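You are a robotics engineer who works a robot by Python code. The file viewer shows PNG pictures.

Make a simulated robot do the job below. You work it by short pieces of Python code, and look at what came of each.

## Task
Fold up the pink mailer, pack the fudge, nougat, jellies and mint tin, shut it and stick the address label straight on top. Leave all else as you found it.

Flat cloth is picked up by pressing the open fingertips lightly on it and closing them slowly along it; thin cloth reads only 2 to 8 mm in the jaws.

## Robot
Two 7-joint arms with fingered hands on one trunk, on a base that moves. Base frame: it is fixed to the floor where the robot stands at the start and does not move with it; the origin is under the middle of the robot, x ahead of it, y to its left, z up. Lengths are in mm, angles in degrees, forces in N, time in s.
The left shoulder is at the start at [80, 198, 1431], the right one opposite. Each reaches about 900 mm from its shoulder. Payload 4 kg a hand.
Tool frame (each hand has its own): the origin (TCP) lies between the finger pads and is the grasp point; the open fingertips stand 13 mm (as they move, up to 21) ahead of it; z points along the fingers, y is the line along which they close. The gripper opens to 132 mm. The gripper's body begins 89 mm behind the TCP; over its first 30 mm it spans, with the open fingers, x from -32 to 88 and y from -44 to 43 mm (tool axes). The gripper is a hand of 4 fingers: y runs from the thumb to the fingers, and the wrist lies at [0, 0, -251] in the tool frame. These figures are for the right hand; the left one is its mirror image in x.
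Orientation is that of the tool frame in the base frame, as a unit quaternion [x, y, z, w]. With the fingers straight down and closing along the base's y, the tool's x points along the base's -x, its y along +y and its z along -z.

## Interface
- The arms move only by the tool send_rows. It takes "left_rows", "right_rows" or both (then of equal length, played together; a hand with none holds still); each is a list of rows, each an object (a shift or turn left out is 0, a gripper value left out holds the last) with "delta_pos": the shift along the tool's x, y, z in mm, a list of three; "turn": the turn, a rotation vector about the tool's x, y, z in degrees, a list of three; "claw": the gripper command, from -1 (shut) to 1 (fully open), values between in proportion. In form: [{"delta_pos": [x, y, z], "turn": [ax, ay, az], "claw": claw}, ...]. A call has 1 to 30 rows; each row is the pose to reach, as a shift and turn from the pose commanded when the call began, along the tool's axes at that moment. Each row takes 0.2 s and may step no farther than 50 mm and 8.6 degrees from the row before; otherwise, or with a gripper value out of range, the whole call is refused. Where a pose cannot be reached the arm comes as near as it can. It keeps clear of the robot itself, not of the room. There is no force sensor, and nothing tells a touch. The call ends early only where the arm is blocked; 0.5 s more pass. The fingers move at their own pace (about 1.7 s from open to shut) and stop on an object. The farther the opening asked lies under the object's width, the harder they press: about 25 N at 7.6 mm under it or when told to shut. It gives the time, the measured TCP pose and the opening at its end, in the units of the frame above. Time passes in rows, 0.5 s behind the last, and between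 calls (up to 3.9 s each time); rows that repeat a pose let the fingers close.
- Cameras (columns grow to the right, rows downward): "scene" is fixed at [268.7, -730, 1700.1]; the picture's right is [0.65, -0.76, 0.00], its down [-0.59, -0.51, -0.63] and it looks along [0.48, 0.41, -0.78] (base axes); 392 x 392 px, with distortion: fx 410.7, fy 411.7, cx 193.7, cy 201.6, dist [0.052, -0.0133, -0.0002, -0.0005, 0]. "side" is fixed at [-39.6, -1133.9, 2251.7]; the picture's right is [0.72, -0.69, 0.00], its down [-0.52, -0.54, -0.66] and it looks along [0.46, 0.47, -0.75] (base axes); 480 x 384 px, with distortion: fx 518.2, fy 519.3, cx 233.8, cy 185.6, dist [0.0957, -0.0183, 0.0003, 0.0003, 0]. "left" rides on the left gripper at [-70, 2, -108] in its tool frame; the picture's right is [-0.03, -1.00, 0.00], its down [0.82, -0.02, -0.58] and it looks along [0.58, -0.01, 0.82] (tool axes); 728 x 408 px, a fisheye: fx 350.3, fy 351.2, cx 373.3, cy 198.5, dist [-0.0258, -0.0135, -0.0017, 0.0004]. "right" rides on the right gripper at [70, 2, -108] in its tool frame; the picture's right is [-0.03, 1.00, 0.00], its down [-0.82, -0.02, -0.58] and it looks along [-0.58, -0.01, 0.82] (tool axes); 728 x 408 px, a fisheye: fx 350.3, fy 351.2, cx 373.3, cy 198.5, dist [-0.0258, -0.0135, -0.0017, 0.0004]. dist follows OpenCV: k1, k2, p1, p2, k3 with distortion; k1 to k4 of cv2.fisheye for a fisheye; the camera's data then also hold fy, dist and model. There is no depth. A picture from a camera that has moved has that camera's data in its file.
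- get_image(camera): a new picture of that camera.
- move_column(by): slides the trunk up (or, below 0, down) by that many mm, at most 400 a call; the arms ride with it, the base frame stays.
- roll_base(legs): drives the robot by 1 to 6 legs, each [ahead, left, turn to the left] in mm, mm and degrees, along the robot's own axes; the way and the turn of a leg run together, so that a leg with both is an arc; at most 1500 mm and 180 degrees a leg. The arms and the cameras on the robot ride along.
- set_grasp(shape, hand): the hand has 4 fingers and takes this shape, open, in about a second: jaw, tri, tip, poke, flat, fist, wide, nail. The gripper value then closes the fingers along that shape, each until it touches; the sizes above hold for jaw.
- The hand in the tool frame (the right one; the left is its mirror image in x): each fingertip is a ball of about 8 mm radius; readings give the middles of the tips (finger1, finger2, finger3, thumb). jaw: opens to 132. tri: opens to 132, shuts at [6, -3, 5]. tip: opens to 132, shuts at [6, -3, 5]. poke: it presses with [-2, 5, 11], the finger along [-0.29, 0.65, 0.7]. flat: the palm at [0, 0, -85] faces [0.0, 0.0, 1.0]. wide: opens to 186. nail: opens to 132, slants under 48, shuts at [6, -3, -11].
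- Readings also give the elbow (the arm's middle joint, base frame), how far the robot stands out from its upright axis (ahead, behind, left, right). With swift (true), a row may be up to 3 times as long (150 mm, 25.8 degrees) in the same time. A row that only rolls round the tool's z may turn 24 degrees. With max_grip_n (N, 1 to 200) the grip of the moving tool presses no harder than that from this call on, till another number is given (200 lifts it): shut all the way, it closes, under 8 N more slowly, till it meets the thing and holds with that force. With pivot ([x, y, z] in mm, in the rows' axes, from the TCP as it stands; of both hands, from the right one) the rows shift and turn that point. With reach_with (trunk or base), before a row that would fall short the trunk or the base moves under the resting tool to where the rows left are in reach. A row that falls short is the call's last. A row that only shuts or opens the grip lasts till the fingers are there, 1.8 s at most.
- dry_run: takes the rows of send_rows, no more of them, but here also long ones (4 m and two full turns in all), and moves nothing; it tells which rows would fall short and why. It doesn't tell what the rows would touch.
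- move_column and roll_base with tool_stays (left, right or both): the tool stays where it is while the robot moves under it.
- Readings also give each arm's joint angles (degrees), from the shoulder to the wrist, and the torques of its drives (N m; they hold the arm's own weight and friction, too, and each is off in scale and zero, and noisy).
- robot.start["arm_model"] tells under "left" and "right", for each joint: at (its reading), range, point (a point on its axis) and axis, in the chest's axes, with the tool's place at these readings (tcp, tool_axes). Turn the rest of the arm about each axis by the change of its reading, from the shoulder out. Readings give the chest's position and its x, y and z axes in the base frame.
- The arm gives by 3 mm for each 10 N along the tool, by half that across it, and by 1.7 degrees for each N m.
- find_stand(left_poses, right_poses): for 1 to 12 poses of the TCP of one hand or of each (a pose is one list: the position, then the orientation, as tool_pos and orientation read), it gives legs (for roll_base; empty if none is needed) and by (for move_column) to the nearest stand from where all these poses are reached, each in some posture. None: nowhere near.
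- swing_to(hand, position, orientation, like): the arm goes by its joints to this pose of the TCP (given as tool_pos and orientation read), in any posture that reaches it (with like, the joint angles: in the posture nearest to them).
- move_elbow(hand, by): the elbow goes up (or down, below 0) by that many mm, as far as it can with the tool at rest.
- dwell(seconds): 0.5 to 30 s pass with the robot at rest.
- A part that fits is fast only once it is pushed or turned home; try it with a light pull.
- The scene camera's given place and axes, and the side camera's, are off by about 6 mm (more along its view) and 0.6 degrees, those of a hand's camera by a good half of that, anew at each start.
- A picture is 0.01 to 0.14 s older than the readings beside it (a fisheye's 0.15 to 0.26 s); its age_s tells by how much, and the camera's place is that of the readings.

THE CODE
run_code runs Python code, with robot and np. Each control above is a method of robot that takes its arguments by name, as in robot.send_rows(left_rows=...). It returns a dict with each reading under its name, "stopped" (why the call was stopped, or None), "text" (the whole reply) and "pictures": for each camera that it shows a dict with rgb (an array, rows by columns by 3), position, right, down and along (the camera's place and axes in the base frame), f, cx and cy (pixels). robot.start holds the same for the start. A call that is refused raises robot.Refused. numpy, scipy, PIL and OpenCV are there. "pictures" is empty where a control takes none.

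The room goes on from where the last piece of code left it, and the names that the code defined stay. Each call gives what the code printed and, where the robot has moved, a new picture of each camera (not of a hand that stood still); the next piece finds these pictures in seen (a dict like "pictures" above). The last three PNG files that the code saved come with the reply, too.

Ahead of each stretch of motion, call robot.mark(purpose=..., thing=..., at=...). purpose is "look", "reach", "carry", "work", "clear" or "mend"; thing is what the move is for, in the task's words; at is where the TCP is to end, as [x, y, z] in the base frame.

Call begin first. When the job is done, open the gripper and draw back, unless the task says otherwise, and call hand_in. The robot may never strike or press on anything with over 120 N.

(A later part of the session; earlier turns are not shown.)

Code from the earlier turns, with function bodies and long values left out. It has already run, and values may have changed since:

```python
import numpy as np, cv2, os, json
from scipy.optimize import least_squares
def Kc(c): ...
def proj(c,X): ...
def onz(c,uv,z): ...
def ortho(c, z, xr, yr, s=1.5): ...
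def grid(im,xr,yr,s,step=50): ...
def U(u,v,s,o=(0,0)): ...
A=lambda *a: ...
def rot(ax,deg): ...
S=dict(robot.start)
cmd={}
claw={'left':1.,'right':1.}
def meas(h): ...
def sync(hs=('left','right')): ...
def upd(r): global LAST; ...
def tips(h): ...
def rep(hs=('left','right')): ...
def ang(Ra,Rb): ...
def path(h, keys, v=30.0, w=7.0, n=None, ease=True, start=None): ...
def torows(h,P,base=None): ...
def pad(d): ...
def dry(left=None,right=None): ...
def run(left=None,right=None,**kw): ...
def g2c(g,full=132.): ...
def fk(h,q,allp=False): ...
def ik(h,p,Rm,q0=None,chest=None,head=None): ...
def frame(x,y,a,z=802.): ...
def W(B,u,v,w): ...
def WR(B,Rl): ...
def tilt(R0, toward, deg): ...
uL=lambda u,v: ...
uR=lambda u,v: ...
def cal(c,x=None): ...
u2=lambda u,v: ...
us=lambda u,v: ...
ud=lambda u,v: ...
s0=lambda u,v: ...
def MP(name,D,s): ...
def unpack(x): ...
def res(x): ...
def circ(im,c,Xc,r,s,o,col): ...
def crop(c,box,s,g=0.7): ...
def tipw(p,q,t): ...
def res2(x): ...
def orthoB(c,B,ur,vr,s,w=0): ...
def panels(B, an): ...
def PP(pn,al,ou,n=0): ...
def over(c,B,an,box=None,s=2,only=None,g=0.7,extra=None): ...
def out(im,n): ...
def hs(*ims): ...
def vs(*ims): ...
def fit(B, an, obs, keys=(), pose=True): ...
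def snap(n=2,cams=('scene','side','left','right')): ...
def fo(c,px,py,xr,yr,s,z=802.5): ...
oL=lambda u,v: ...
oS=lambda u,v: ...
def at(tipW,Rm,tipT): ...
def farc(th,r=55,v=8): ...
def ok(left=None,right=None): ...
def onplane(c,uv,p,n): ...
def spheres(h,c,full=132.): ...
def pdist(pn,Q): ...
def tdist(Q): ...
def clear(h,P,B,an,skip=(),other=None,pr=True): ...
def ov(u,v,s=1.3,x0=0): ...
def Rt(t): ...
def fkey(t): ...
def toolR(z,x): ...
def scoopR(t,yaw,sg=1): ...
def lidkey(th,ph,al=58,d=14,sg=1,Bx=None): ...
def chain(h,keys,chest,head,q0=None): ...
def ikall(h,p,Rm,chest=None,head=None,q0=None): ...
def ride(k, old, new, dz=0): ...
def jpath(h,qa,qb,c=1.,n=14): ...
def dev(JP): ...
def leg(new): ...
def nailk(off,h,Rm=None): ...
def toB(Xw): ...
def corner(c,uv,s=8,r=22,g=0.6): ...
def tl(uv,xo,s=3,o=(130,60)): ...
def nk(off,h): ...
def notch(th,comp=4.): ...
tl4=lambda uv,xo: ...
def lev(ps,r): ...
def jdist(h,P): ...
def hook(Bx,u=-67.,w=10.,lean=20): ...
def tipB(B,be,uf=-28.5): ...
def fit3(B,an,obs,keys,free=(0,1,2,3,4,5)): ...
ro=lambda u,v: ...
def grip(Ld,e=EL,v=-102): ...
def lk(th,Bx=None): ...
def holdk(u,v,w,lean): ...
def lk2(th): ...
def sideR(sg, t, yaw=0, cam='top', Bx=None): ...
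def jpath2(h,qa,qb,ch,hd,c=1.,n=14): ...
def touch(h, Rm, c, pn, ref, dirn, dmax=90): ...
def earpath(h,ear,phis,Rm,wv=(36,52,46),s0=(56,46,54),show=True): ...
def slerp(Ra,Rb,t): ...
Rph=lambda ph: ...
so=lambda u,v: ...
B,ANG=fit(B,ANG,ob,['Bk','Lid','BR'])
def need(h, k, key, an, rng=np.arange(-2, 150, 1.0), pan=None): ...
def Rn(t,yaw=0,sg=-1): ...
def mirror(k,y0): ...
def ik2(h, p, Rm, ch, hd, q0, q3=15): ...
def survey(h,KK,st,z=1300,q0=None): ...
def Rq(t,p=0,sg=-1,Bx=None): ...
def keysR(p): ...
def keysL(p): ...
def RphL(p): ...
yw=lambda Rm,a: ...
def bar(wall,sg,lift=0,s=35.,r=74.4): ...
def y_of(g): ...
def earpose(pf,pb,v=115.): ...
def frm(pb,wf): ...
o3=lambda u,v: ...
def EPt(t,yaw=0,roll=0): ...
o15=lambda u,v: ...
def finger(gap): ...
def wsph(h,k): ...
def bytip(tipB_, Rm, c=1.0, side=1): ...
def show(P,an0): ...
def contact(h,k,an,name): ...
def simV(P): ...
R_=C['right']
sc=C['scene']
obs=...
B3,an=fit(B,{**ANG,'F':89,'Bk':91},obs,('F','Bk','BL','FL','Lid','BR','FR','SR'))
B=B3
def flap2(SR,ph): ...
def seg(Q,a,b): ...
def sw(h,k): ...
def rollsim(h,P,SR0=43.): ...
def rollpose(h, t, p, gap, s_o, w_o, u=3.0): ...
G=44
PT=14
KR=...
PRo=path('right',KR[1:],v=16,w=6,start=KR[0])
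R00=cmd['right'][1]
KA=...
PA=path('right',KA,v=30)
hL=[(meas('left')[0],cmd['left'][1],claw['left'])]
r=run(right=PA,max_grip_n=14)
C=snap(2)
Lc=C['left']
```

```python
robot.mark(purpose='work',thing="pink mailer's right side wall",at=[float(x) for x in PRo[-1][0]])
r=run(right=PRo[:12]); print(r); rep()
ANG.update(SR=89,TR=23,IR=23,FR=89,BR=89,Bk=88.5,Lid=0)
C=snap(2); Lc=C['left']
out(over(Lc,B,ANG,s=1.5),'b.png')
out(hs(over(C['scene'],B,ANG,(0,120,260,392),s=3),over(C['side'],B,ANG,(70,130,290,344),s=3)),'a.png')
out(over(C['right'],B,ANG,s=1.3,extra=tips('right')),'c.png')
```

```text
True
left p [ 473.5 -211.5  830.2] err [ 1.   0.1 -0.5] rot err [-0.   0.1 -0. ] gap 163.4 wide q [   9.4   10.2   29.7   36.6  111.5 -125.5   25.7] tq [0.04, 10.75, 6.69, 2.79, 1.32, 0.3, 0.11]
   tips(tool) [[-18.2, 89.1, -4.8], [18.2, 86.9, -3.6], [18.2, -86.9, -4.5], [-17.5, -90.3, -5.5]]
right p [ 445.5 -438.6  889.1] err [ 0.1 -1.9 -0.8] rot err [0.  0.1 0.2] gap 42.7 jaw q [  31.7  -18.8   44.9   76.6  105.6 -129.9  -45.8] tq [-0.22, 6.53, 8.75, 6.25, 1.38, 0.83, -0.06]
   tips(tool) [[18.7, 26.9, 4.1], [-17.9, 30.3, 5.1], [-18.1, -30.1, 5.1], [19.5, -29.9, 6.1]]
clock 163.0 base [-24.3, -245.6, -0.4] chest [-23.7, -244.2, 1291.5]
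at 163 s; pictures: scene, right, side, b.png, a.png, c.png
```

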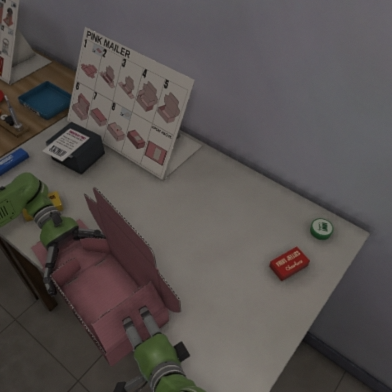

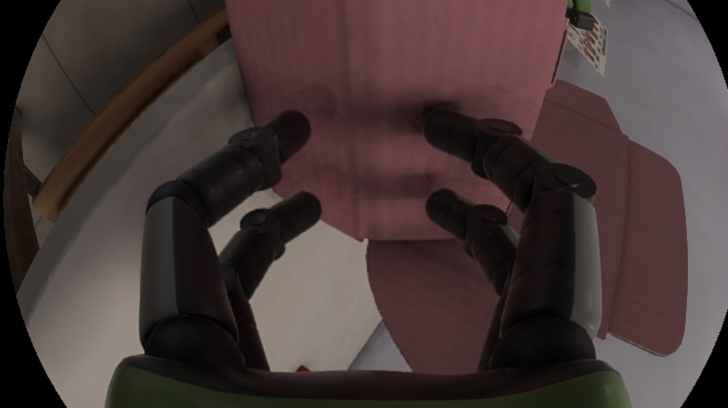

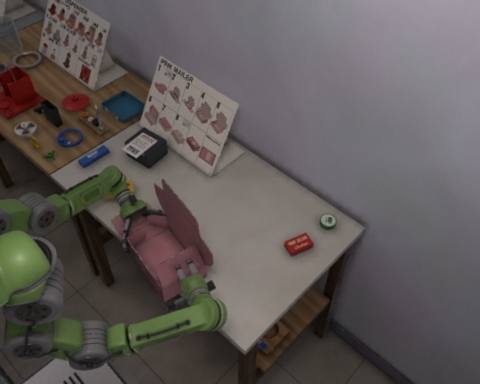

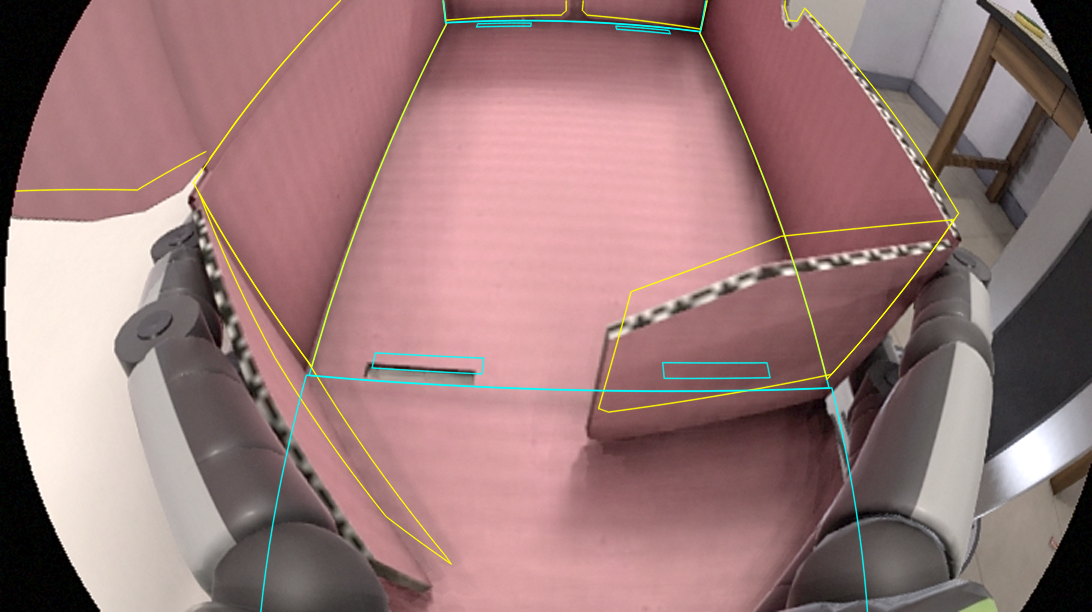

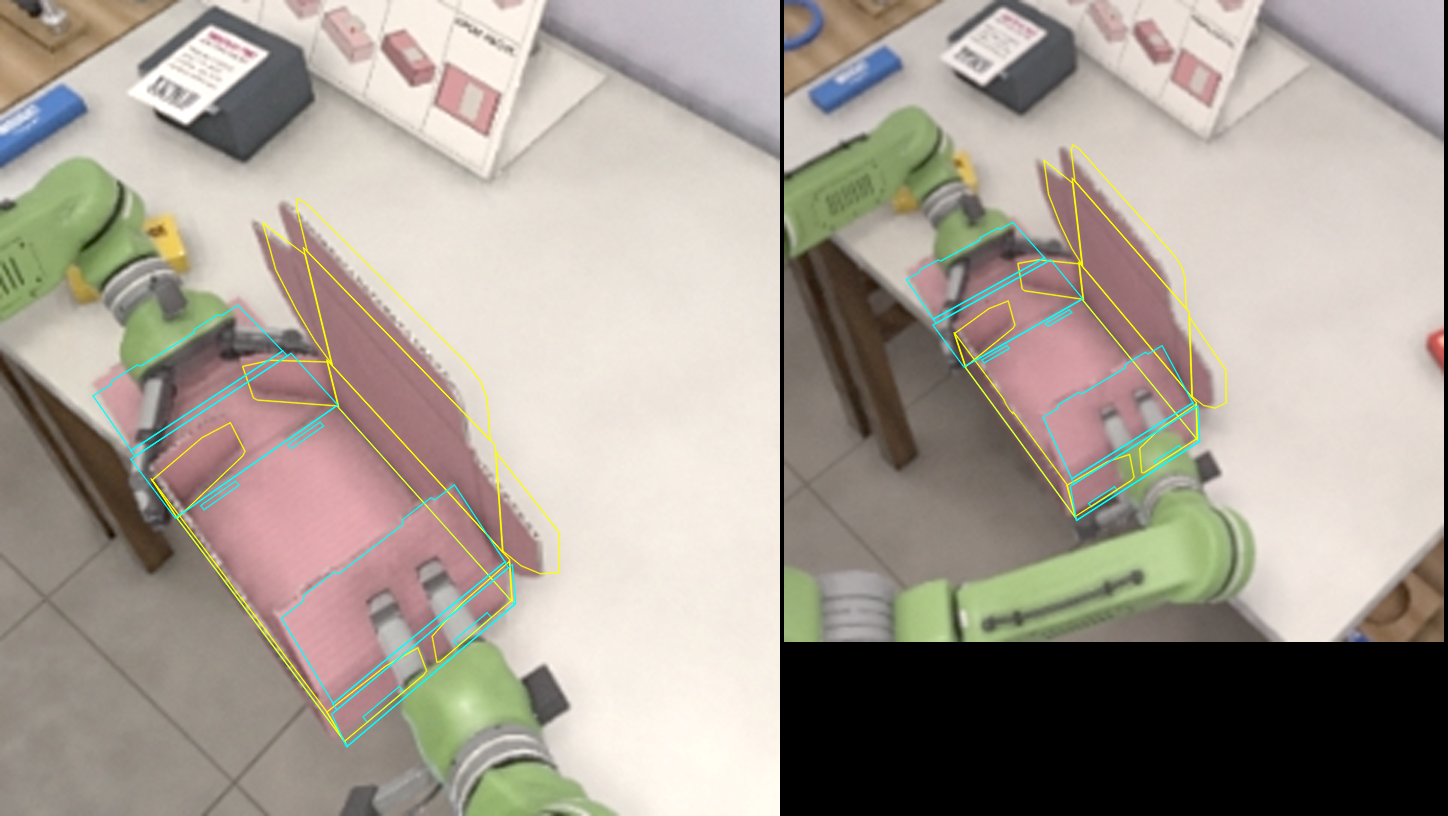

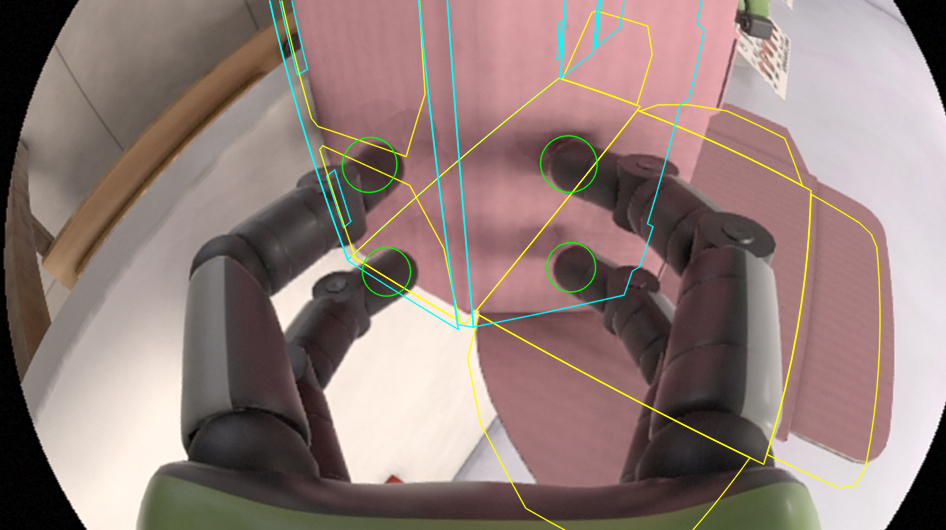

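```python
R_=C['right']; sc=C['scene']
out(hs(crop(sc,(70,260,200,380),6),crop(C['side'],(150,230,230,320),7)),'a.png')
obs=[(Lc,o15(608,326),'FL',53,72),(Lc,o15(760,266),'FL',65,47),(Lc,o15(588,436),'FL',6,72),(Lc,o15(955,237),'F',115,70.5),(Lc,o15(192,199),'Bk',115,71.5),(Lc,o15(428,587),'BL',6,72),(Lc,o15(366,372),'base',111.5,57),(Lc,o15(475,379),'base',111.5,25),(Lc,o15(812,14),'F',10,70.5),
(R_,ov(470,313),'SR',77.5,71),(R_,ov(788,440),'DR',121,61.5),(R_,ov(300,50),'SR',-40,0),
(sc,U(276,611,3,(0,120)),'IR',-71,69),(sc,U(540,574,3,(0,120)),'DR',65,61.5),(sc,U(254,221,3,(0,120)),'DL',121,61.5),(sc,U(95,383,3,(0,120)),'IL',-71,69),(sc,U(238,297,3,(0,120)),'IL',71,69),(sc,U(333,738,3,(0,120)),'SR',-77.5,0)]
obs=[o for o in obs if o[3]!=-40]
def fit2(B,an,obs,keys,tie):
    x0=np.r_[B[0][0],B[0][1],np.degrees(np.arctan2(B[1][1,0],B[1][0,0])),[an[k] for k in keys]]
    def mk(x):
        a2=dict(an); a2.update(zip(keys,x[3:]))
        for a,b in tie: a2[a]=a2[b]
        return frame(x[0],x[1],x[2],B[0][2]),a2
    def f(x):
        pn=panels(*mk(x)); return np.r_[np.concatenate([proj(cal(c),PP(pn[k],*q))-uv for c,uv,k,*q in obs]),(x-x0)*0.02]
    s=least_squares(f,x0,loss='soft_l1'); B2,a2=mk(s.x)
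    print('fit',s.x[:3],{k:round(float(a2[k]),1) for k in keys},'res',np.linalg.norm(s.fun[:2*len(obs)].reshape(-1,2),axis=1)); return B2,a2
B3,an=fit2(B,ANG,obs,('F','Bk','BL','FL','Lid','SR','IR'),[('TR','IR')])
out(over(C['right'],B3,an,s=1.3,extra=tips('right')),'c.png')
out(hs(over(C['scene'],B3,an,(0,170,220,392),s=3.5),over(C['side'],B3,an,(90,170,260,344),s=4)),'b.png')
print([np.round((t-B3[0])@B3[1],1) for t in tips('right')])
```

```text
fit [ 458.7 -309.7   -9. ] {'F': 90.1, 'Bk': 91.5, 'BL': 41.2, 'FL': 80.3, 'Lid': 4.9, 'SR': 92.4, 'IR': 16.4} res [  1.4   2.2   2.2   2.7   2.8   2.5   0.8   1.4   3.6   1.9 122.5   1.1   4.1   6.1   1.2   1.    1.6]
[array([ -10.6, -107.7,  104.8]), array([  25.3, -111.3,  112. ]), array([  26.3, -145.4,   62.1]), array([ -10.1, -137.9,   56.6])]
at 163 s; pictures: a.png, c.png, b.png
```

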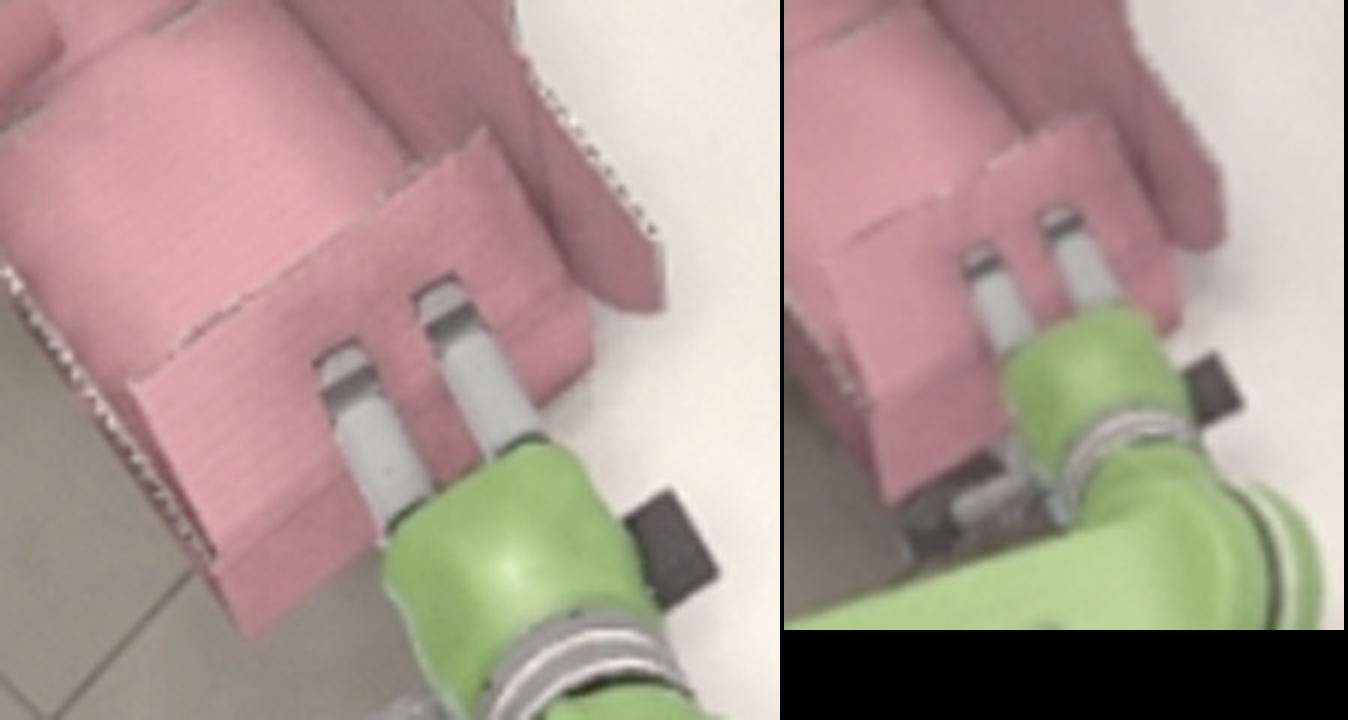

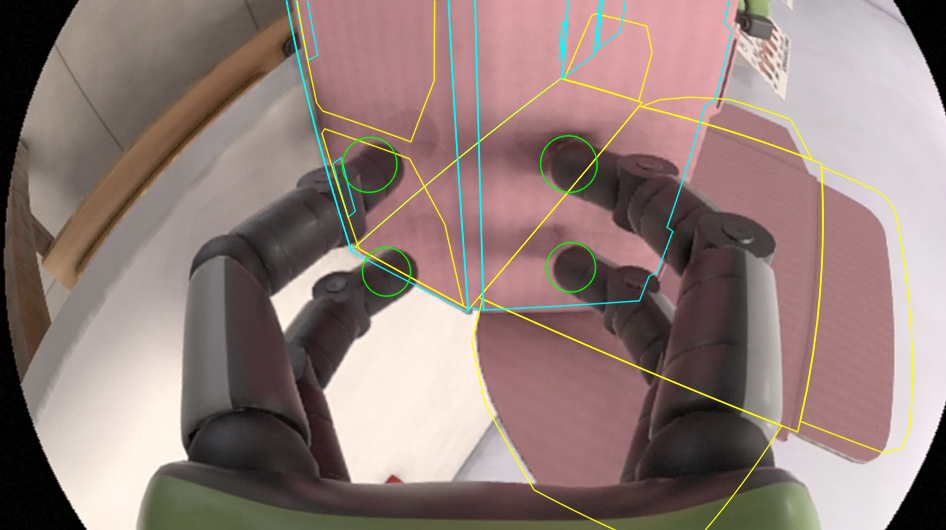

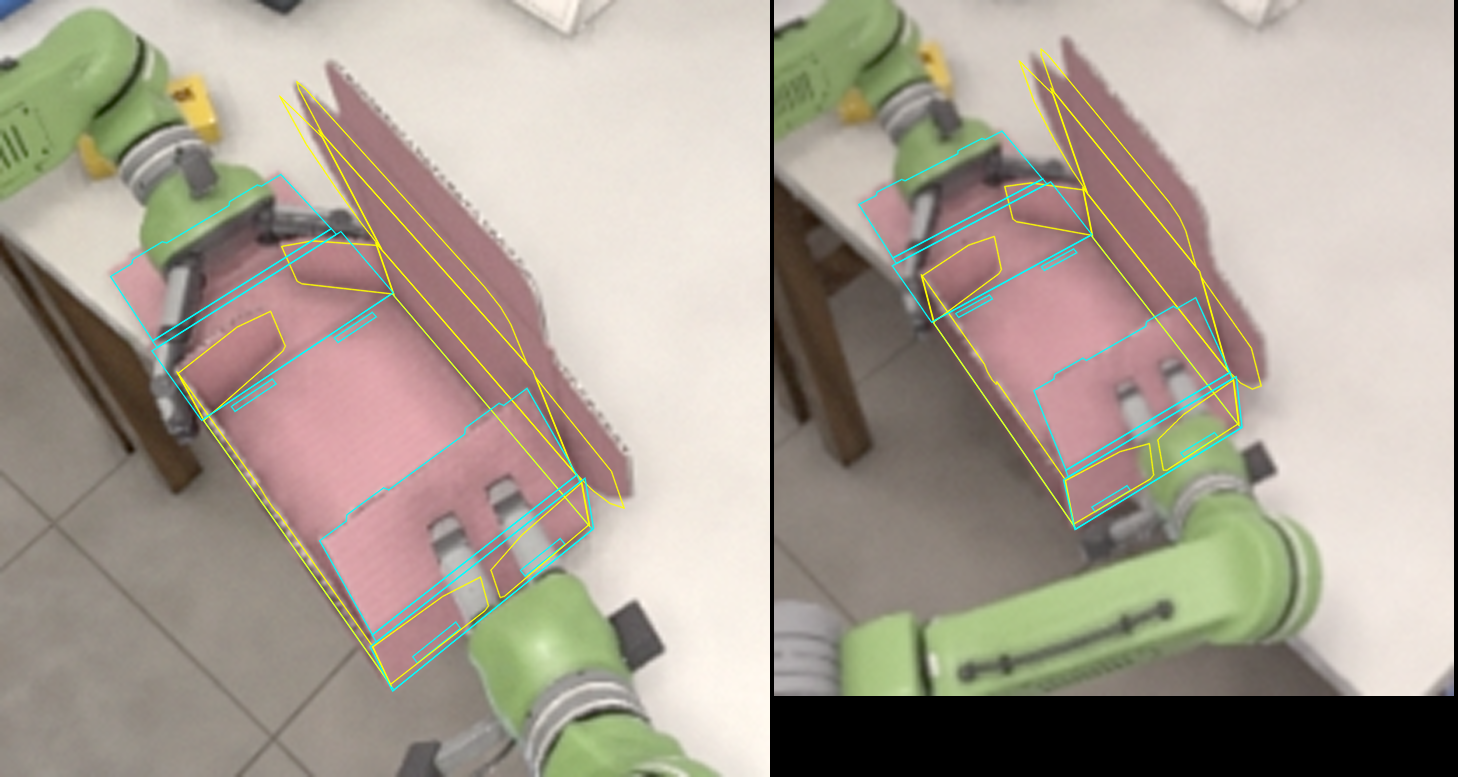

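```python
obs=[o for o in obs if not(o[0] is R_ and o[2]=='DR')]
B3,an=fit2(B3,{**an,'Lid':0},obs,('F','Bk','BL','FL','SR','IR'),[('TR','IR')])
B=B3; ANG.update(an)
KR=[rollpose('right',52,PT,G,-11,58),rollpose('right',43,PT,G,-10,58),rollpose('right',28,PT,G,-10,58),rollpose('right',12,PT,G,-10,56),rollpose('right',2,PT,G,-10,52)]
PRo=path('right',KR,v=8,w=6); print(len(PRo),ok(right=PRo))
robot.mark(purpose='work',thing="pink mailer's right side wall",at=[float(x) for x in PRo[-1][0]])
r=run(right=PRo); print(r); rep()
ANG.update(SR=89,TR=62,IR=62)
C=snap(2); Lc=C['left']
out(over(Lc,B,ANG,s=1.5),'b.png')
out(hs(over(C['scene'],B,ANG,(0,170,220,392),s=3.5),over(C['side'],B,ANG,(90,170,260,344),s=4)),'a.png')
out(over(C['right'],B,ANG,s=1.3,extra=tips('right')),'c.png')
```

```text
fit [ 458.6 -310.    -9. ] {'F': 90.2, 'Bk': 91.2, 'BL': 41.3, 'FL': 80.1, 'SR': 92.6, 'IR': 16.3} res [1.2 2.  2.2 2.6 3.6 1.6 0.8 0.8 3.8 2.  1.1 1.8 1.  1.2 1.1 1.7]
12 every row is in reach
True
left p [ 473.3 -212.   830.1] err [ 0.8 -0.4 -0.6] rot err [0.  0.1 0. ] gap 161.8 wide q [   9.3   10.    29.8   36.7  111.4 -125.3   25.7] tq [1.1, 11.57, 6.66, 2.99, 1.15, 0.28, 0.12]
   tips(tool) [[-17.9, 88.2, -4.0], [18.2, 86.9, -3.6], [18.2, -86.9, -4.5], [-17.5, -90.3, -5.5]]
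right p [ 446.7 -408.7  864.6] err [ 0.5 -1.2  0.6] rot err [-0.1 -0.1 -0.1] gap 43.3 jaw q [  -6.4  -22.2   48.5   91.2   44.9 -129.8  -28.2] tq [1.21, 5.04, 8.35, 6.04, -0.1, -0.01, -0.18]
   tips(tool) [[17.5, 29.8, 4.4], [-17.9, 30.3, 5.1], [-18.1, -30.1, 5.1], [19.5, -29.9, 6.1]]
clock 165.9 base [-24.4, -245.5, -0.4] chest [-23.9, -243.8, 1290.3]
at 166 s; pictures: scene, right, side, b.png, a.png, c.png
```

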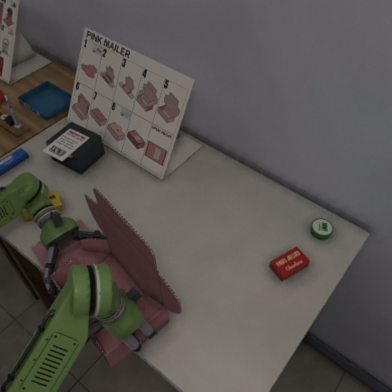

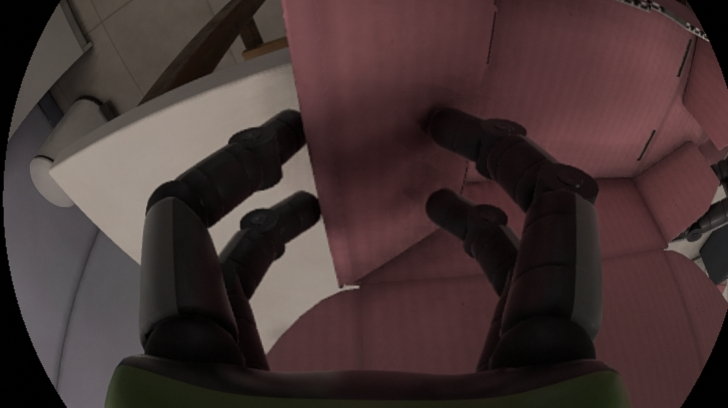

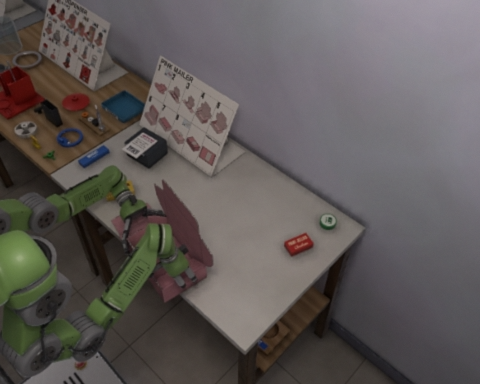

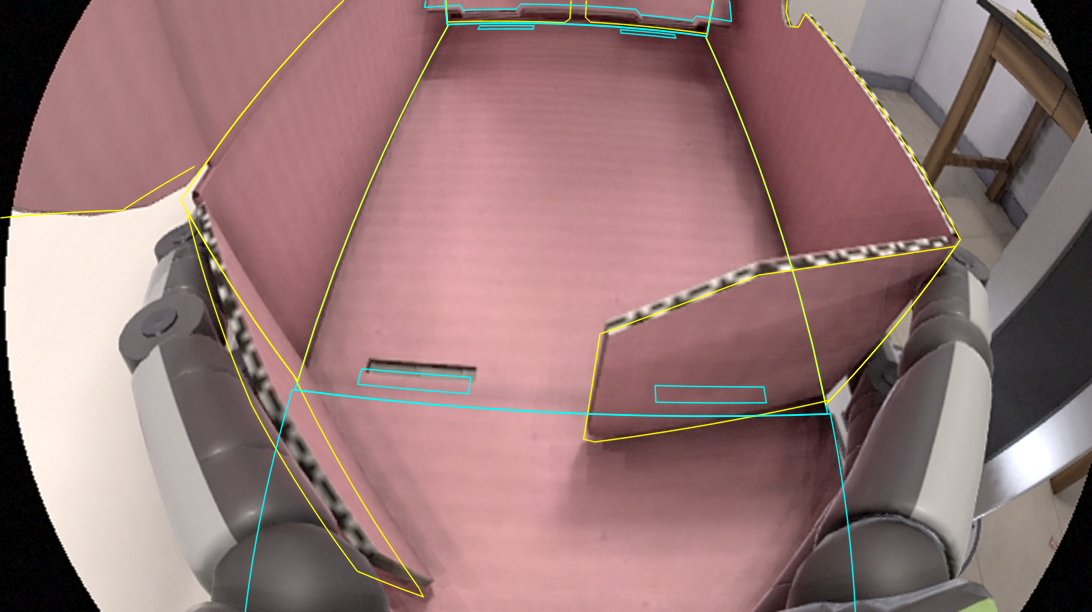

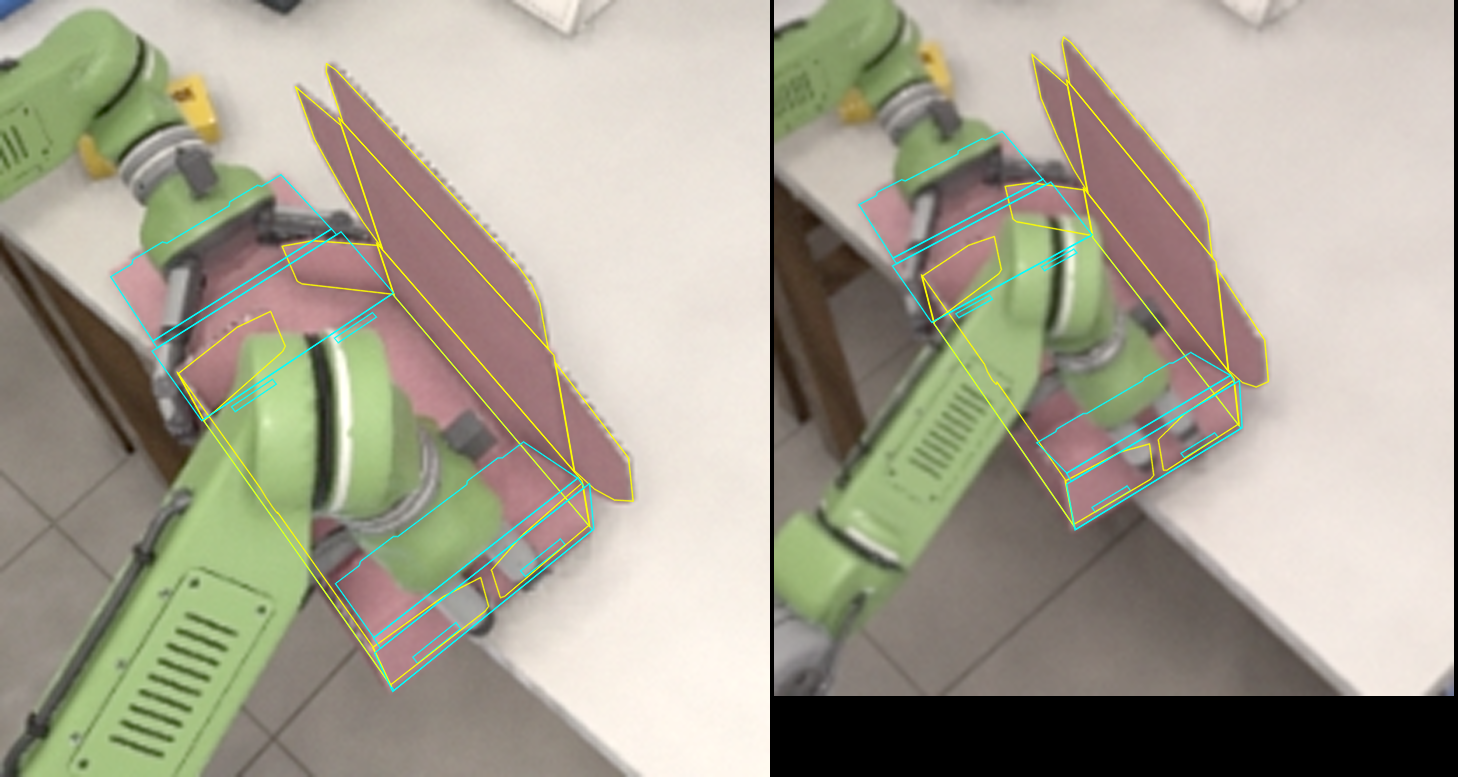

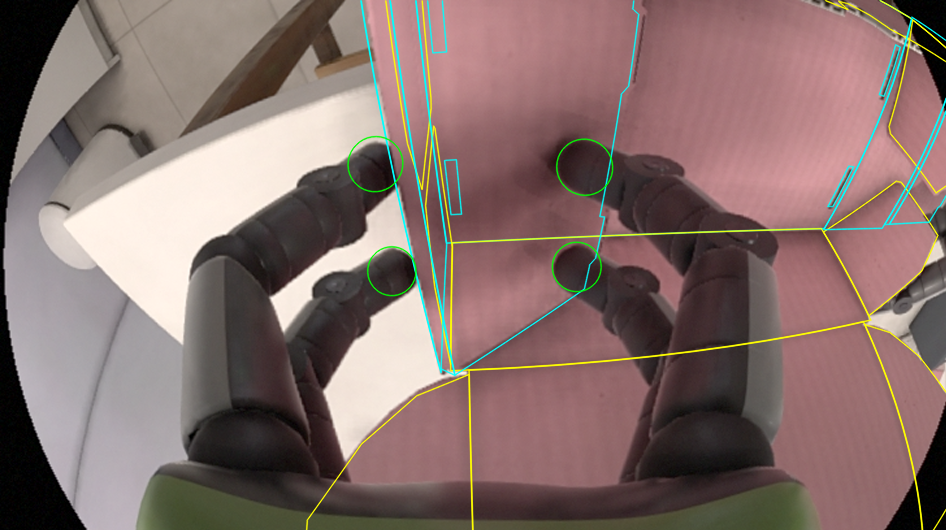

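```python
Rv=Rq(0,12)
P=[(W(B,3,-104,60),Rq(1,13.5),-1.),(W(B,3,-110,55),Rv,-1.),(W(B,3,-114,48),Rv,-1.),(W(B,3,-114.5,44),Rv,-1.),(W(B,3,-114.5,42),Rv,-1.)]
robot.mark(purpose='work',thing="pink mailer's right inner wall",at=[float(x) for x in P[-1][0]])
r=run(right=P,max_grip_n=14); print(r); rep()
def news(): print([l for l in LAST['text'].split('\n') if not any(l.startswith(x) for x in('left_','right_','clock','trunk','robot x','stands','chest','left joints','right joints'))])
news()
ANG.update(SR=90,TR=90,IR=90)
C=snap(2); Lc=C['left']
out(hs(crop(Lc,(270,0,500,80),6)),'b.png')
out(hs(over(C['scene'],B,ANG,(0,170,220,392),s=3.5),over(C['side'],B,ANG,(90,170,260,344),s=4)),'a.png')
out(over(C['right'],B,ANG,s=1.5,only=['base','slot-11','slot-1-1']),'c.png')
```

```text
True
left p [ 474.7 -212.1  830.9] err [ 2.2 -0.5  0.2] rot err [0.  0.1 0. ] gap 161.6 wide q [   9.3   10.1   29.8   36.7  111.4 -125.3   25.7] tq [1.1, 10.98, 7.41, 3.57, 1.07, 0.44, 0.11]
   tips(tool) [[-17.5, 87.7, -3.4], [18.2, 86.9, -3.6], [17.8, -87.4, -3.2], [-18.3, -89.4, -3.9]]
right p [ 444.1 -424.   843.4] err [ 0.4 -0.5 -0.4] rot err [-0.1  0.3  0.1] gap 23.8 jaw q [  -4.7  -20.9   46.3   89.    43.3 -128.7  -31.4] tq [0.32, 6.53, 9.0, 6.35, 0.51, 0.37, -0.19]
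   tips(tool) [[18.1, 23.1, 3.5], [-18.4, 18.3, 5.0], [-18.1, -13.3, 4.7], [19.4, -16.5, 3.9]]
clock 167.4 base [-24.4, -245.6, -0.4] chest [-24.0, -244.1, 1290.2]
[]
at 168 s; pictures: scene, right, side, b.png, a.png, c.png
```

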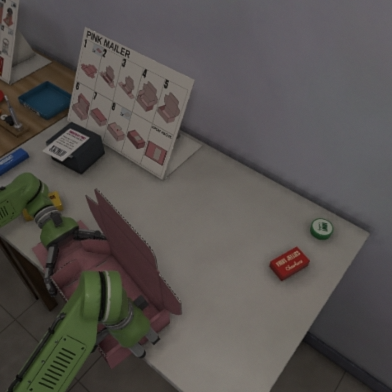

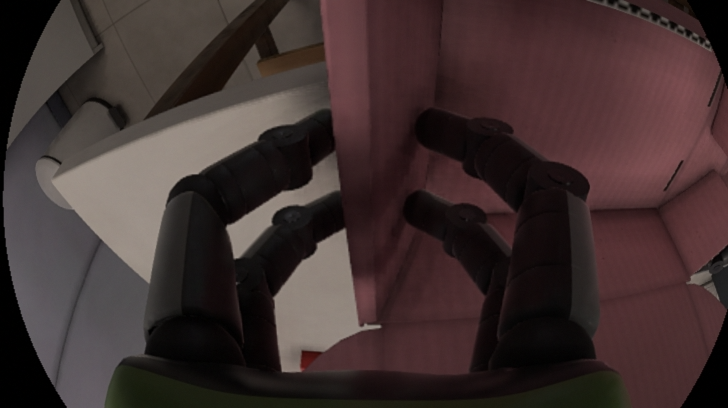

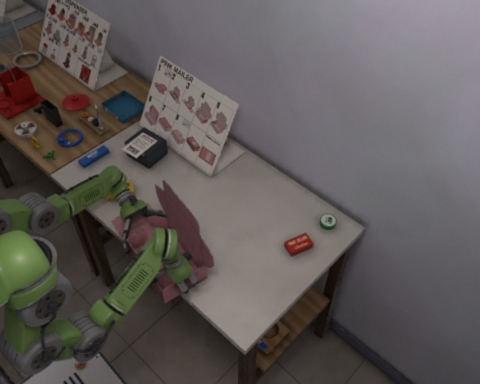

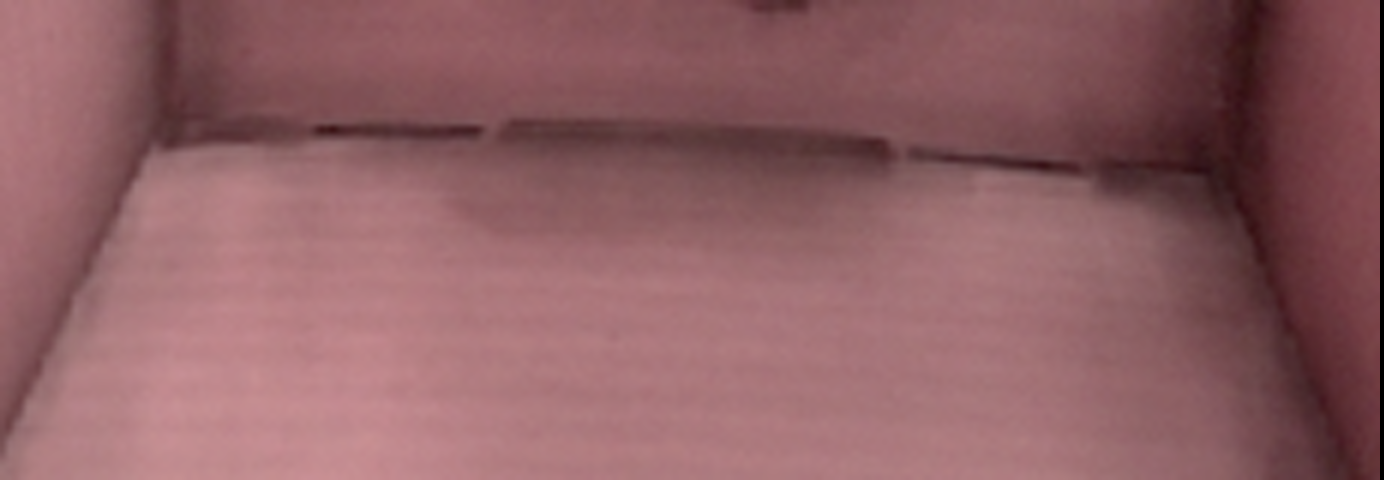

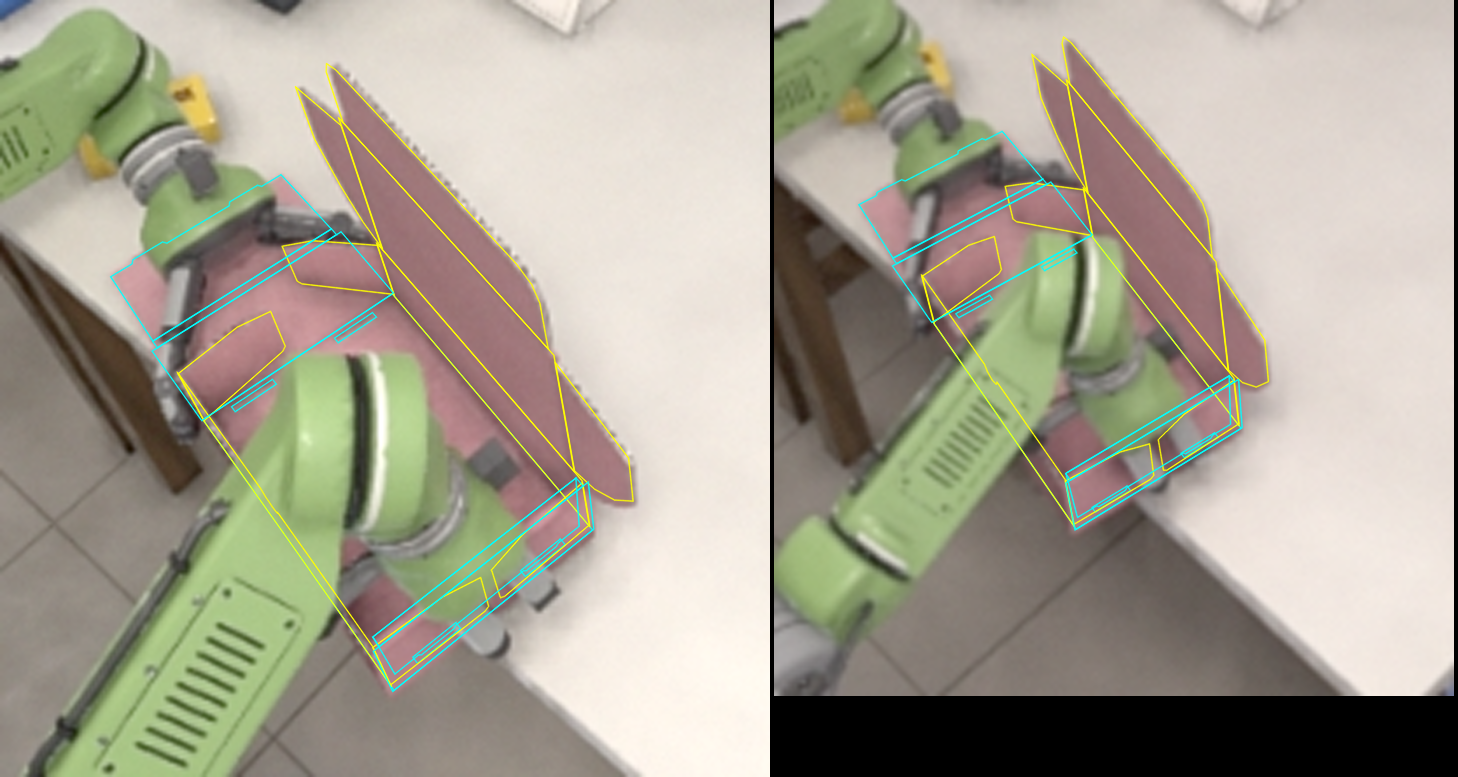

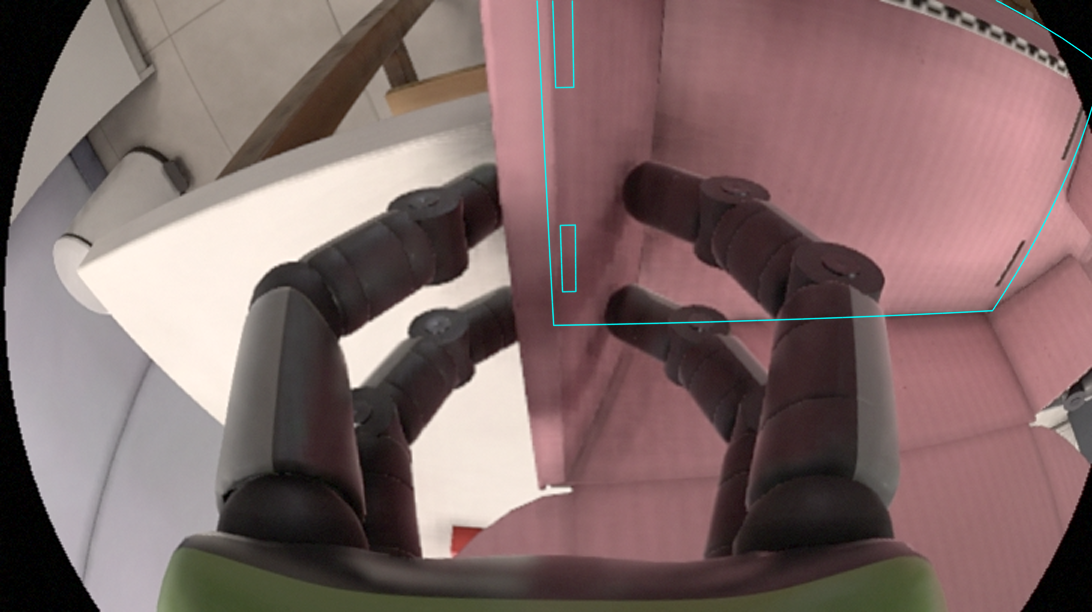

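```python
C=snap(3); Lc=C['left']; R_=C['right']
out(crop(R_,(280,0,500,360),3.6,0.55),'a.png')
out(hs(crop(C['scene'],(90,290,190,380),7),crop(C['side'],(150,250,220,310),10)),'b.png')
print([np.round(toB(t),1) for t in tips('right')])
o6=lambda u,v: U(u,v,6,(270,0))
for uv in[(310,135),(485,135),(905,156),(1085,172)]: print(np.round(toB(onz(cal(Lc),o6(*uv),801.8)),1))
for uv in[(655,110),(662,10),(640,275)]: print(np.round(toB(onz(cal(R_),o15(*uv),801.8)),1))
```

```text
[array([-13.5, -91.9,  34.4]), array([ 22.5, -96.6,  40.4]), array([  22.2, -128.2,   40.7]), array([ -14.6, -131.5,   33.9])]
[  53.  -101.3    0. ]
[  28.2 -101.1    0. ]
[ -30.4 -100.6    0. ]
[ -56.1 -101.1    0. ]
[-17.7 -85.6   0. ]
[-48.4 -85.5   0. ]
[ 49.1 -85.2   0. ]
at 168 s; pictures: a.png, b.png
```

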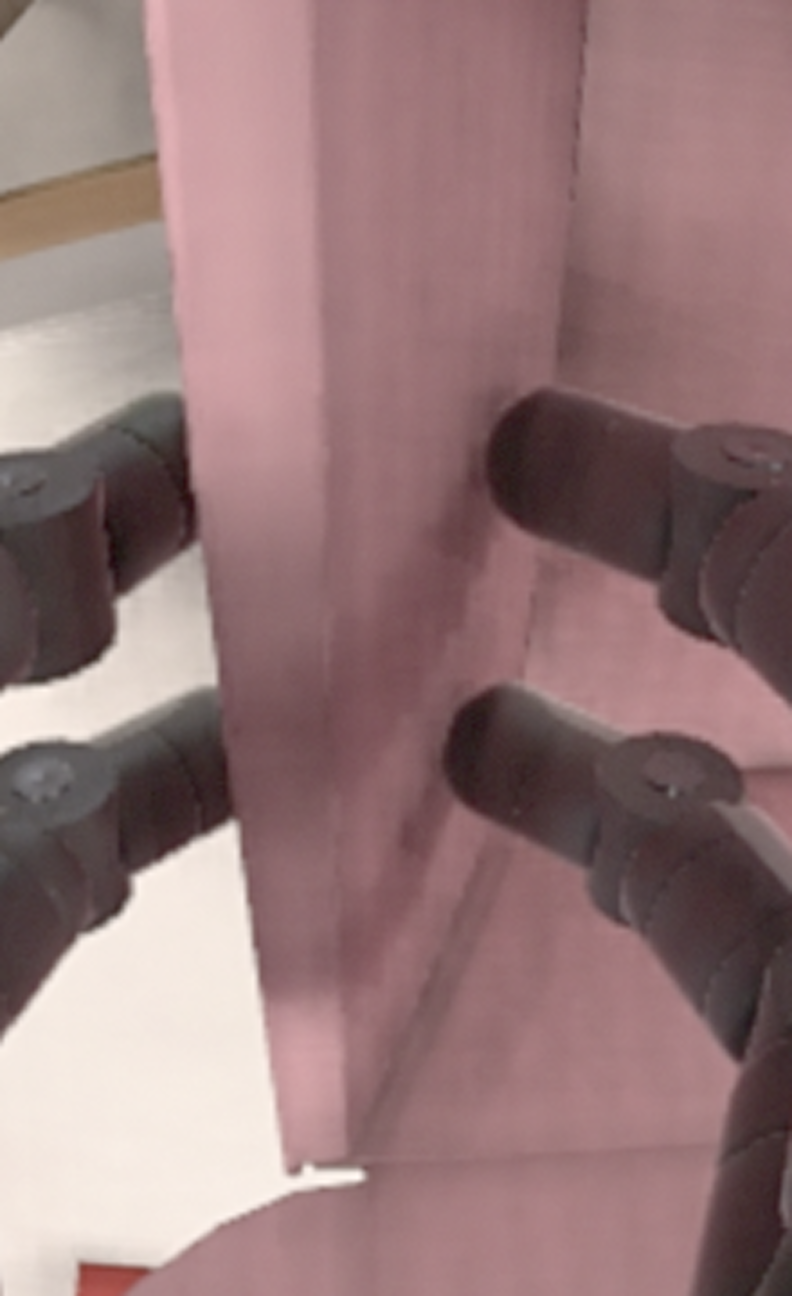

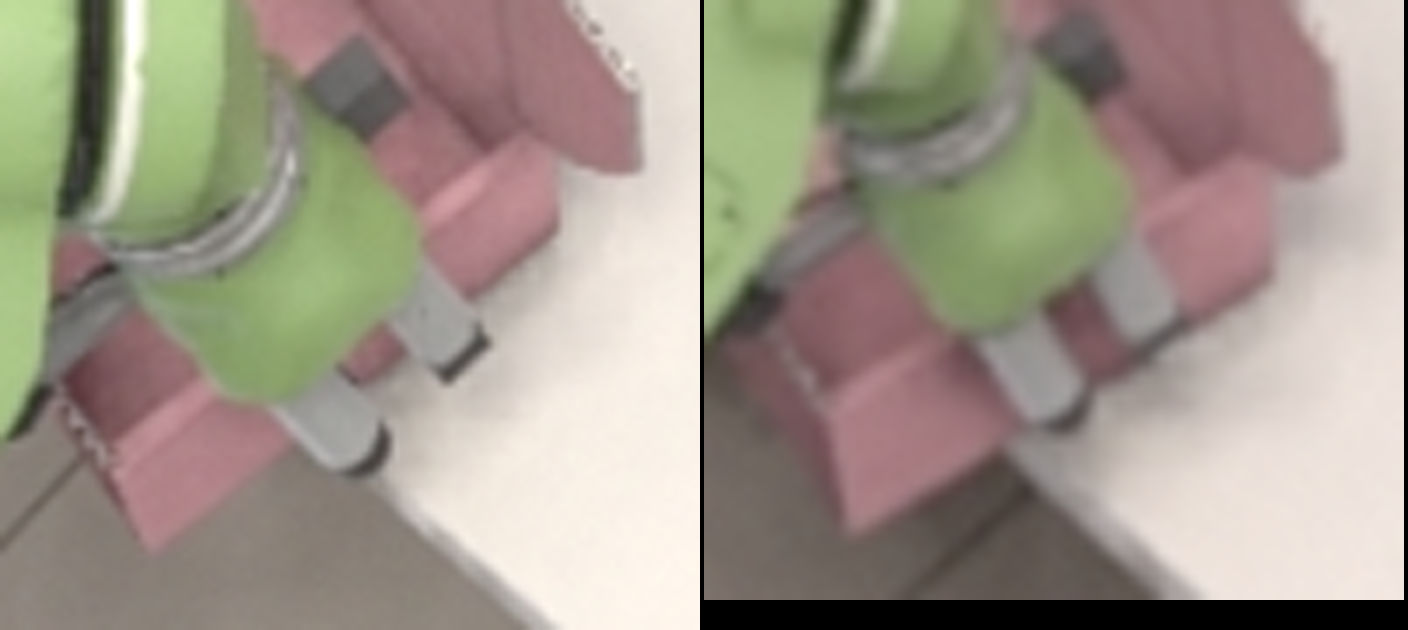

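```python
P=path('right',[(W(B,3,-115.7,44),Rq(15,12),-1.)],n=4,ease=False); P+=P[-1:]*2
robot.mark(purpose='work',thing="pink mailer's right inner wall",at=[float(x) for x in P[-1][0]])
r=run(right=P); print(r); rep(('right',)); news()
print([np.round(toB(t),1) for t in tips('right')])
C=snap(2); Lc=C['left']; R_=C['right']
out(crop(R_,(200,0,560,400),2.6,0.55),'a.png')
out(hs(crop(Lc,(270,0,500,80),6)),'b.png')
```

```text
True
right p [ 443.4 -426.8  845.2] err [-0.1 -2.1 -0.6] rot err [-0.4  0.2  0.2] gap 23.6 jaw q [   6.3  -23.1   46.5   89.9   57.5 -124.5  -38.4] tq [0.42, 6.24, 10.27, 7.76, 0.89, 0.75, 0.02]
   tips(tool) [[17.2, 18.7, 3.3], [-17.9, 17.9, 5.1], [-18.1, -10.9, 3.2], [19.1, -12.9, 2.2]]
clock 169.2 base [-24.3, -245.5, -0.4] chest [-23.5, -244.2, 1290.3]
[]
[array([-13. , -98. ,  41.6]), array([  21.8, -100.1,   46.6]), array([  21.7, -128.4,   41.2]), array([ -14.9, -128.8,   34.3])]
at 169 s; pictures: scene, right, side, a.png, b.png
```

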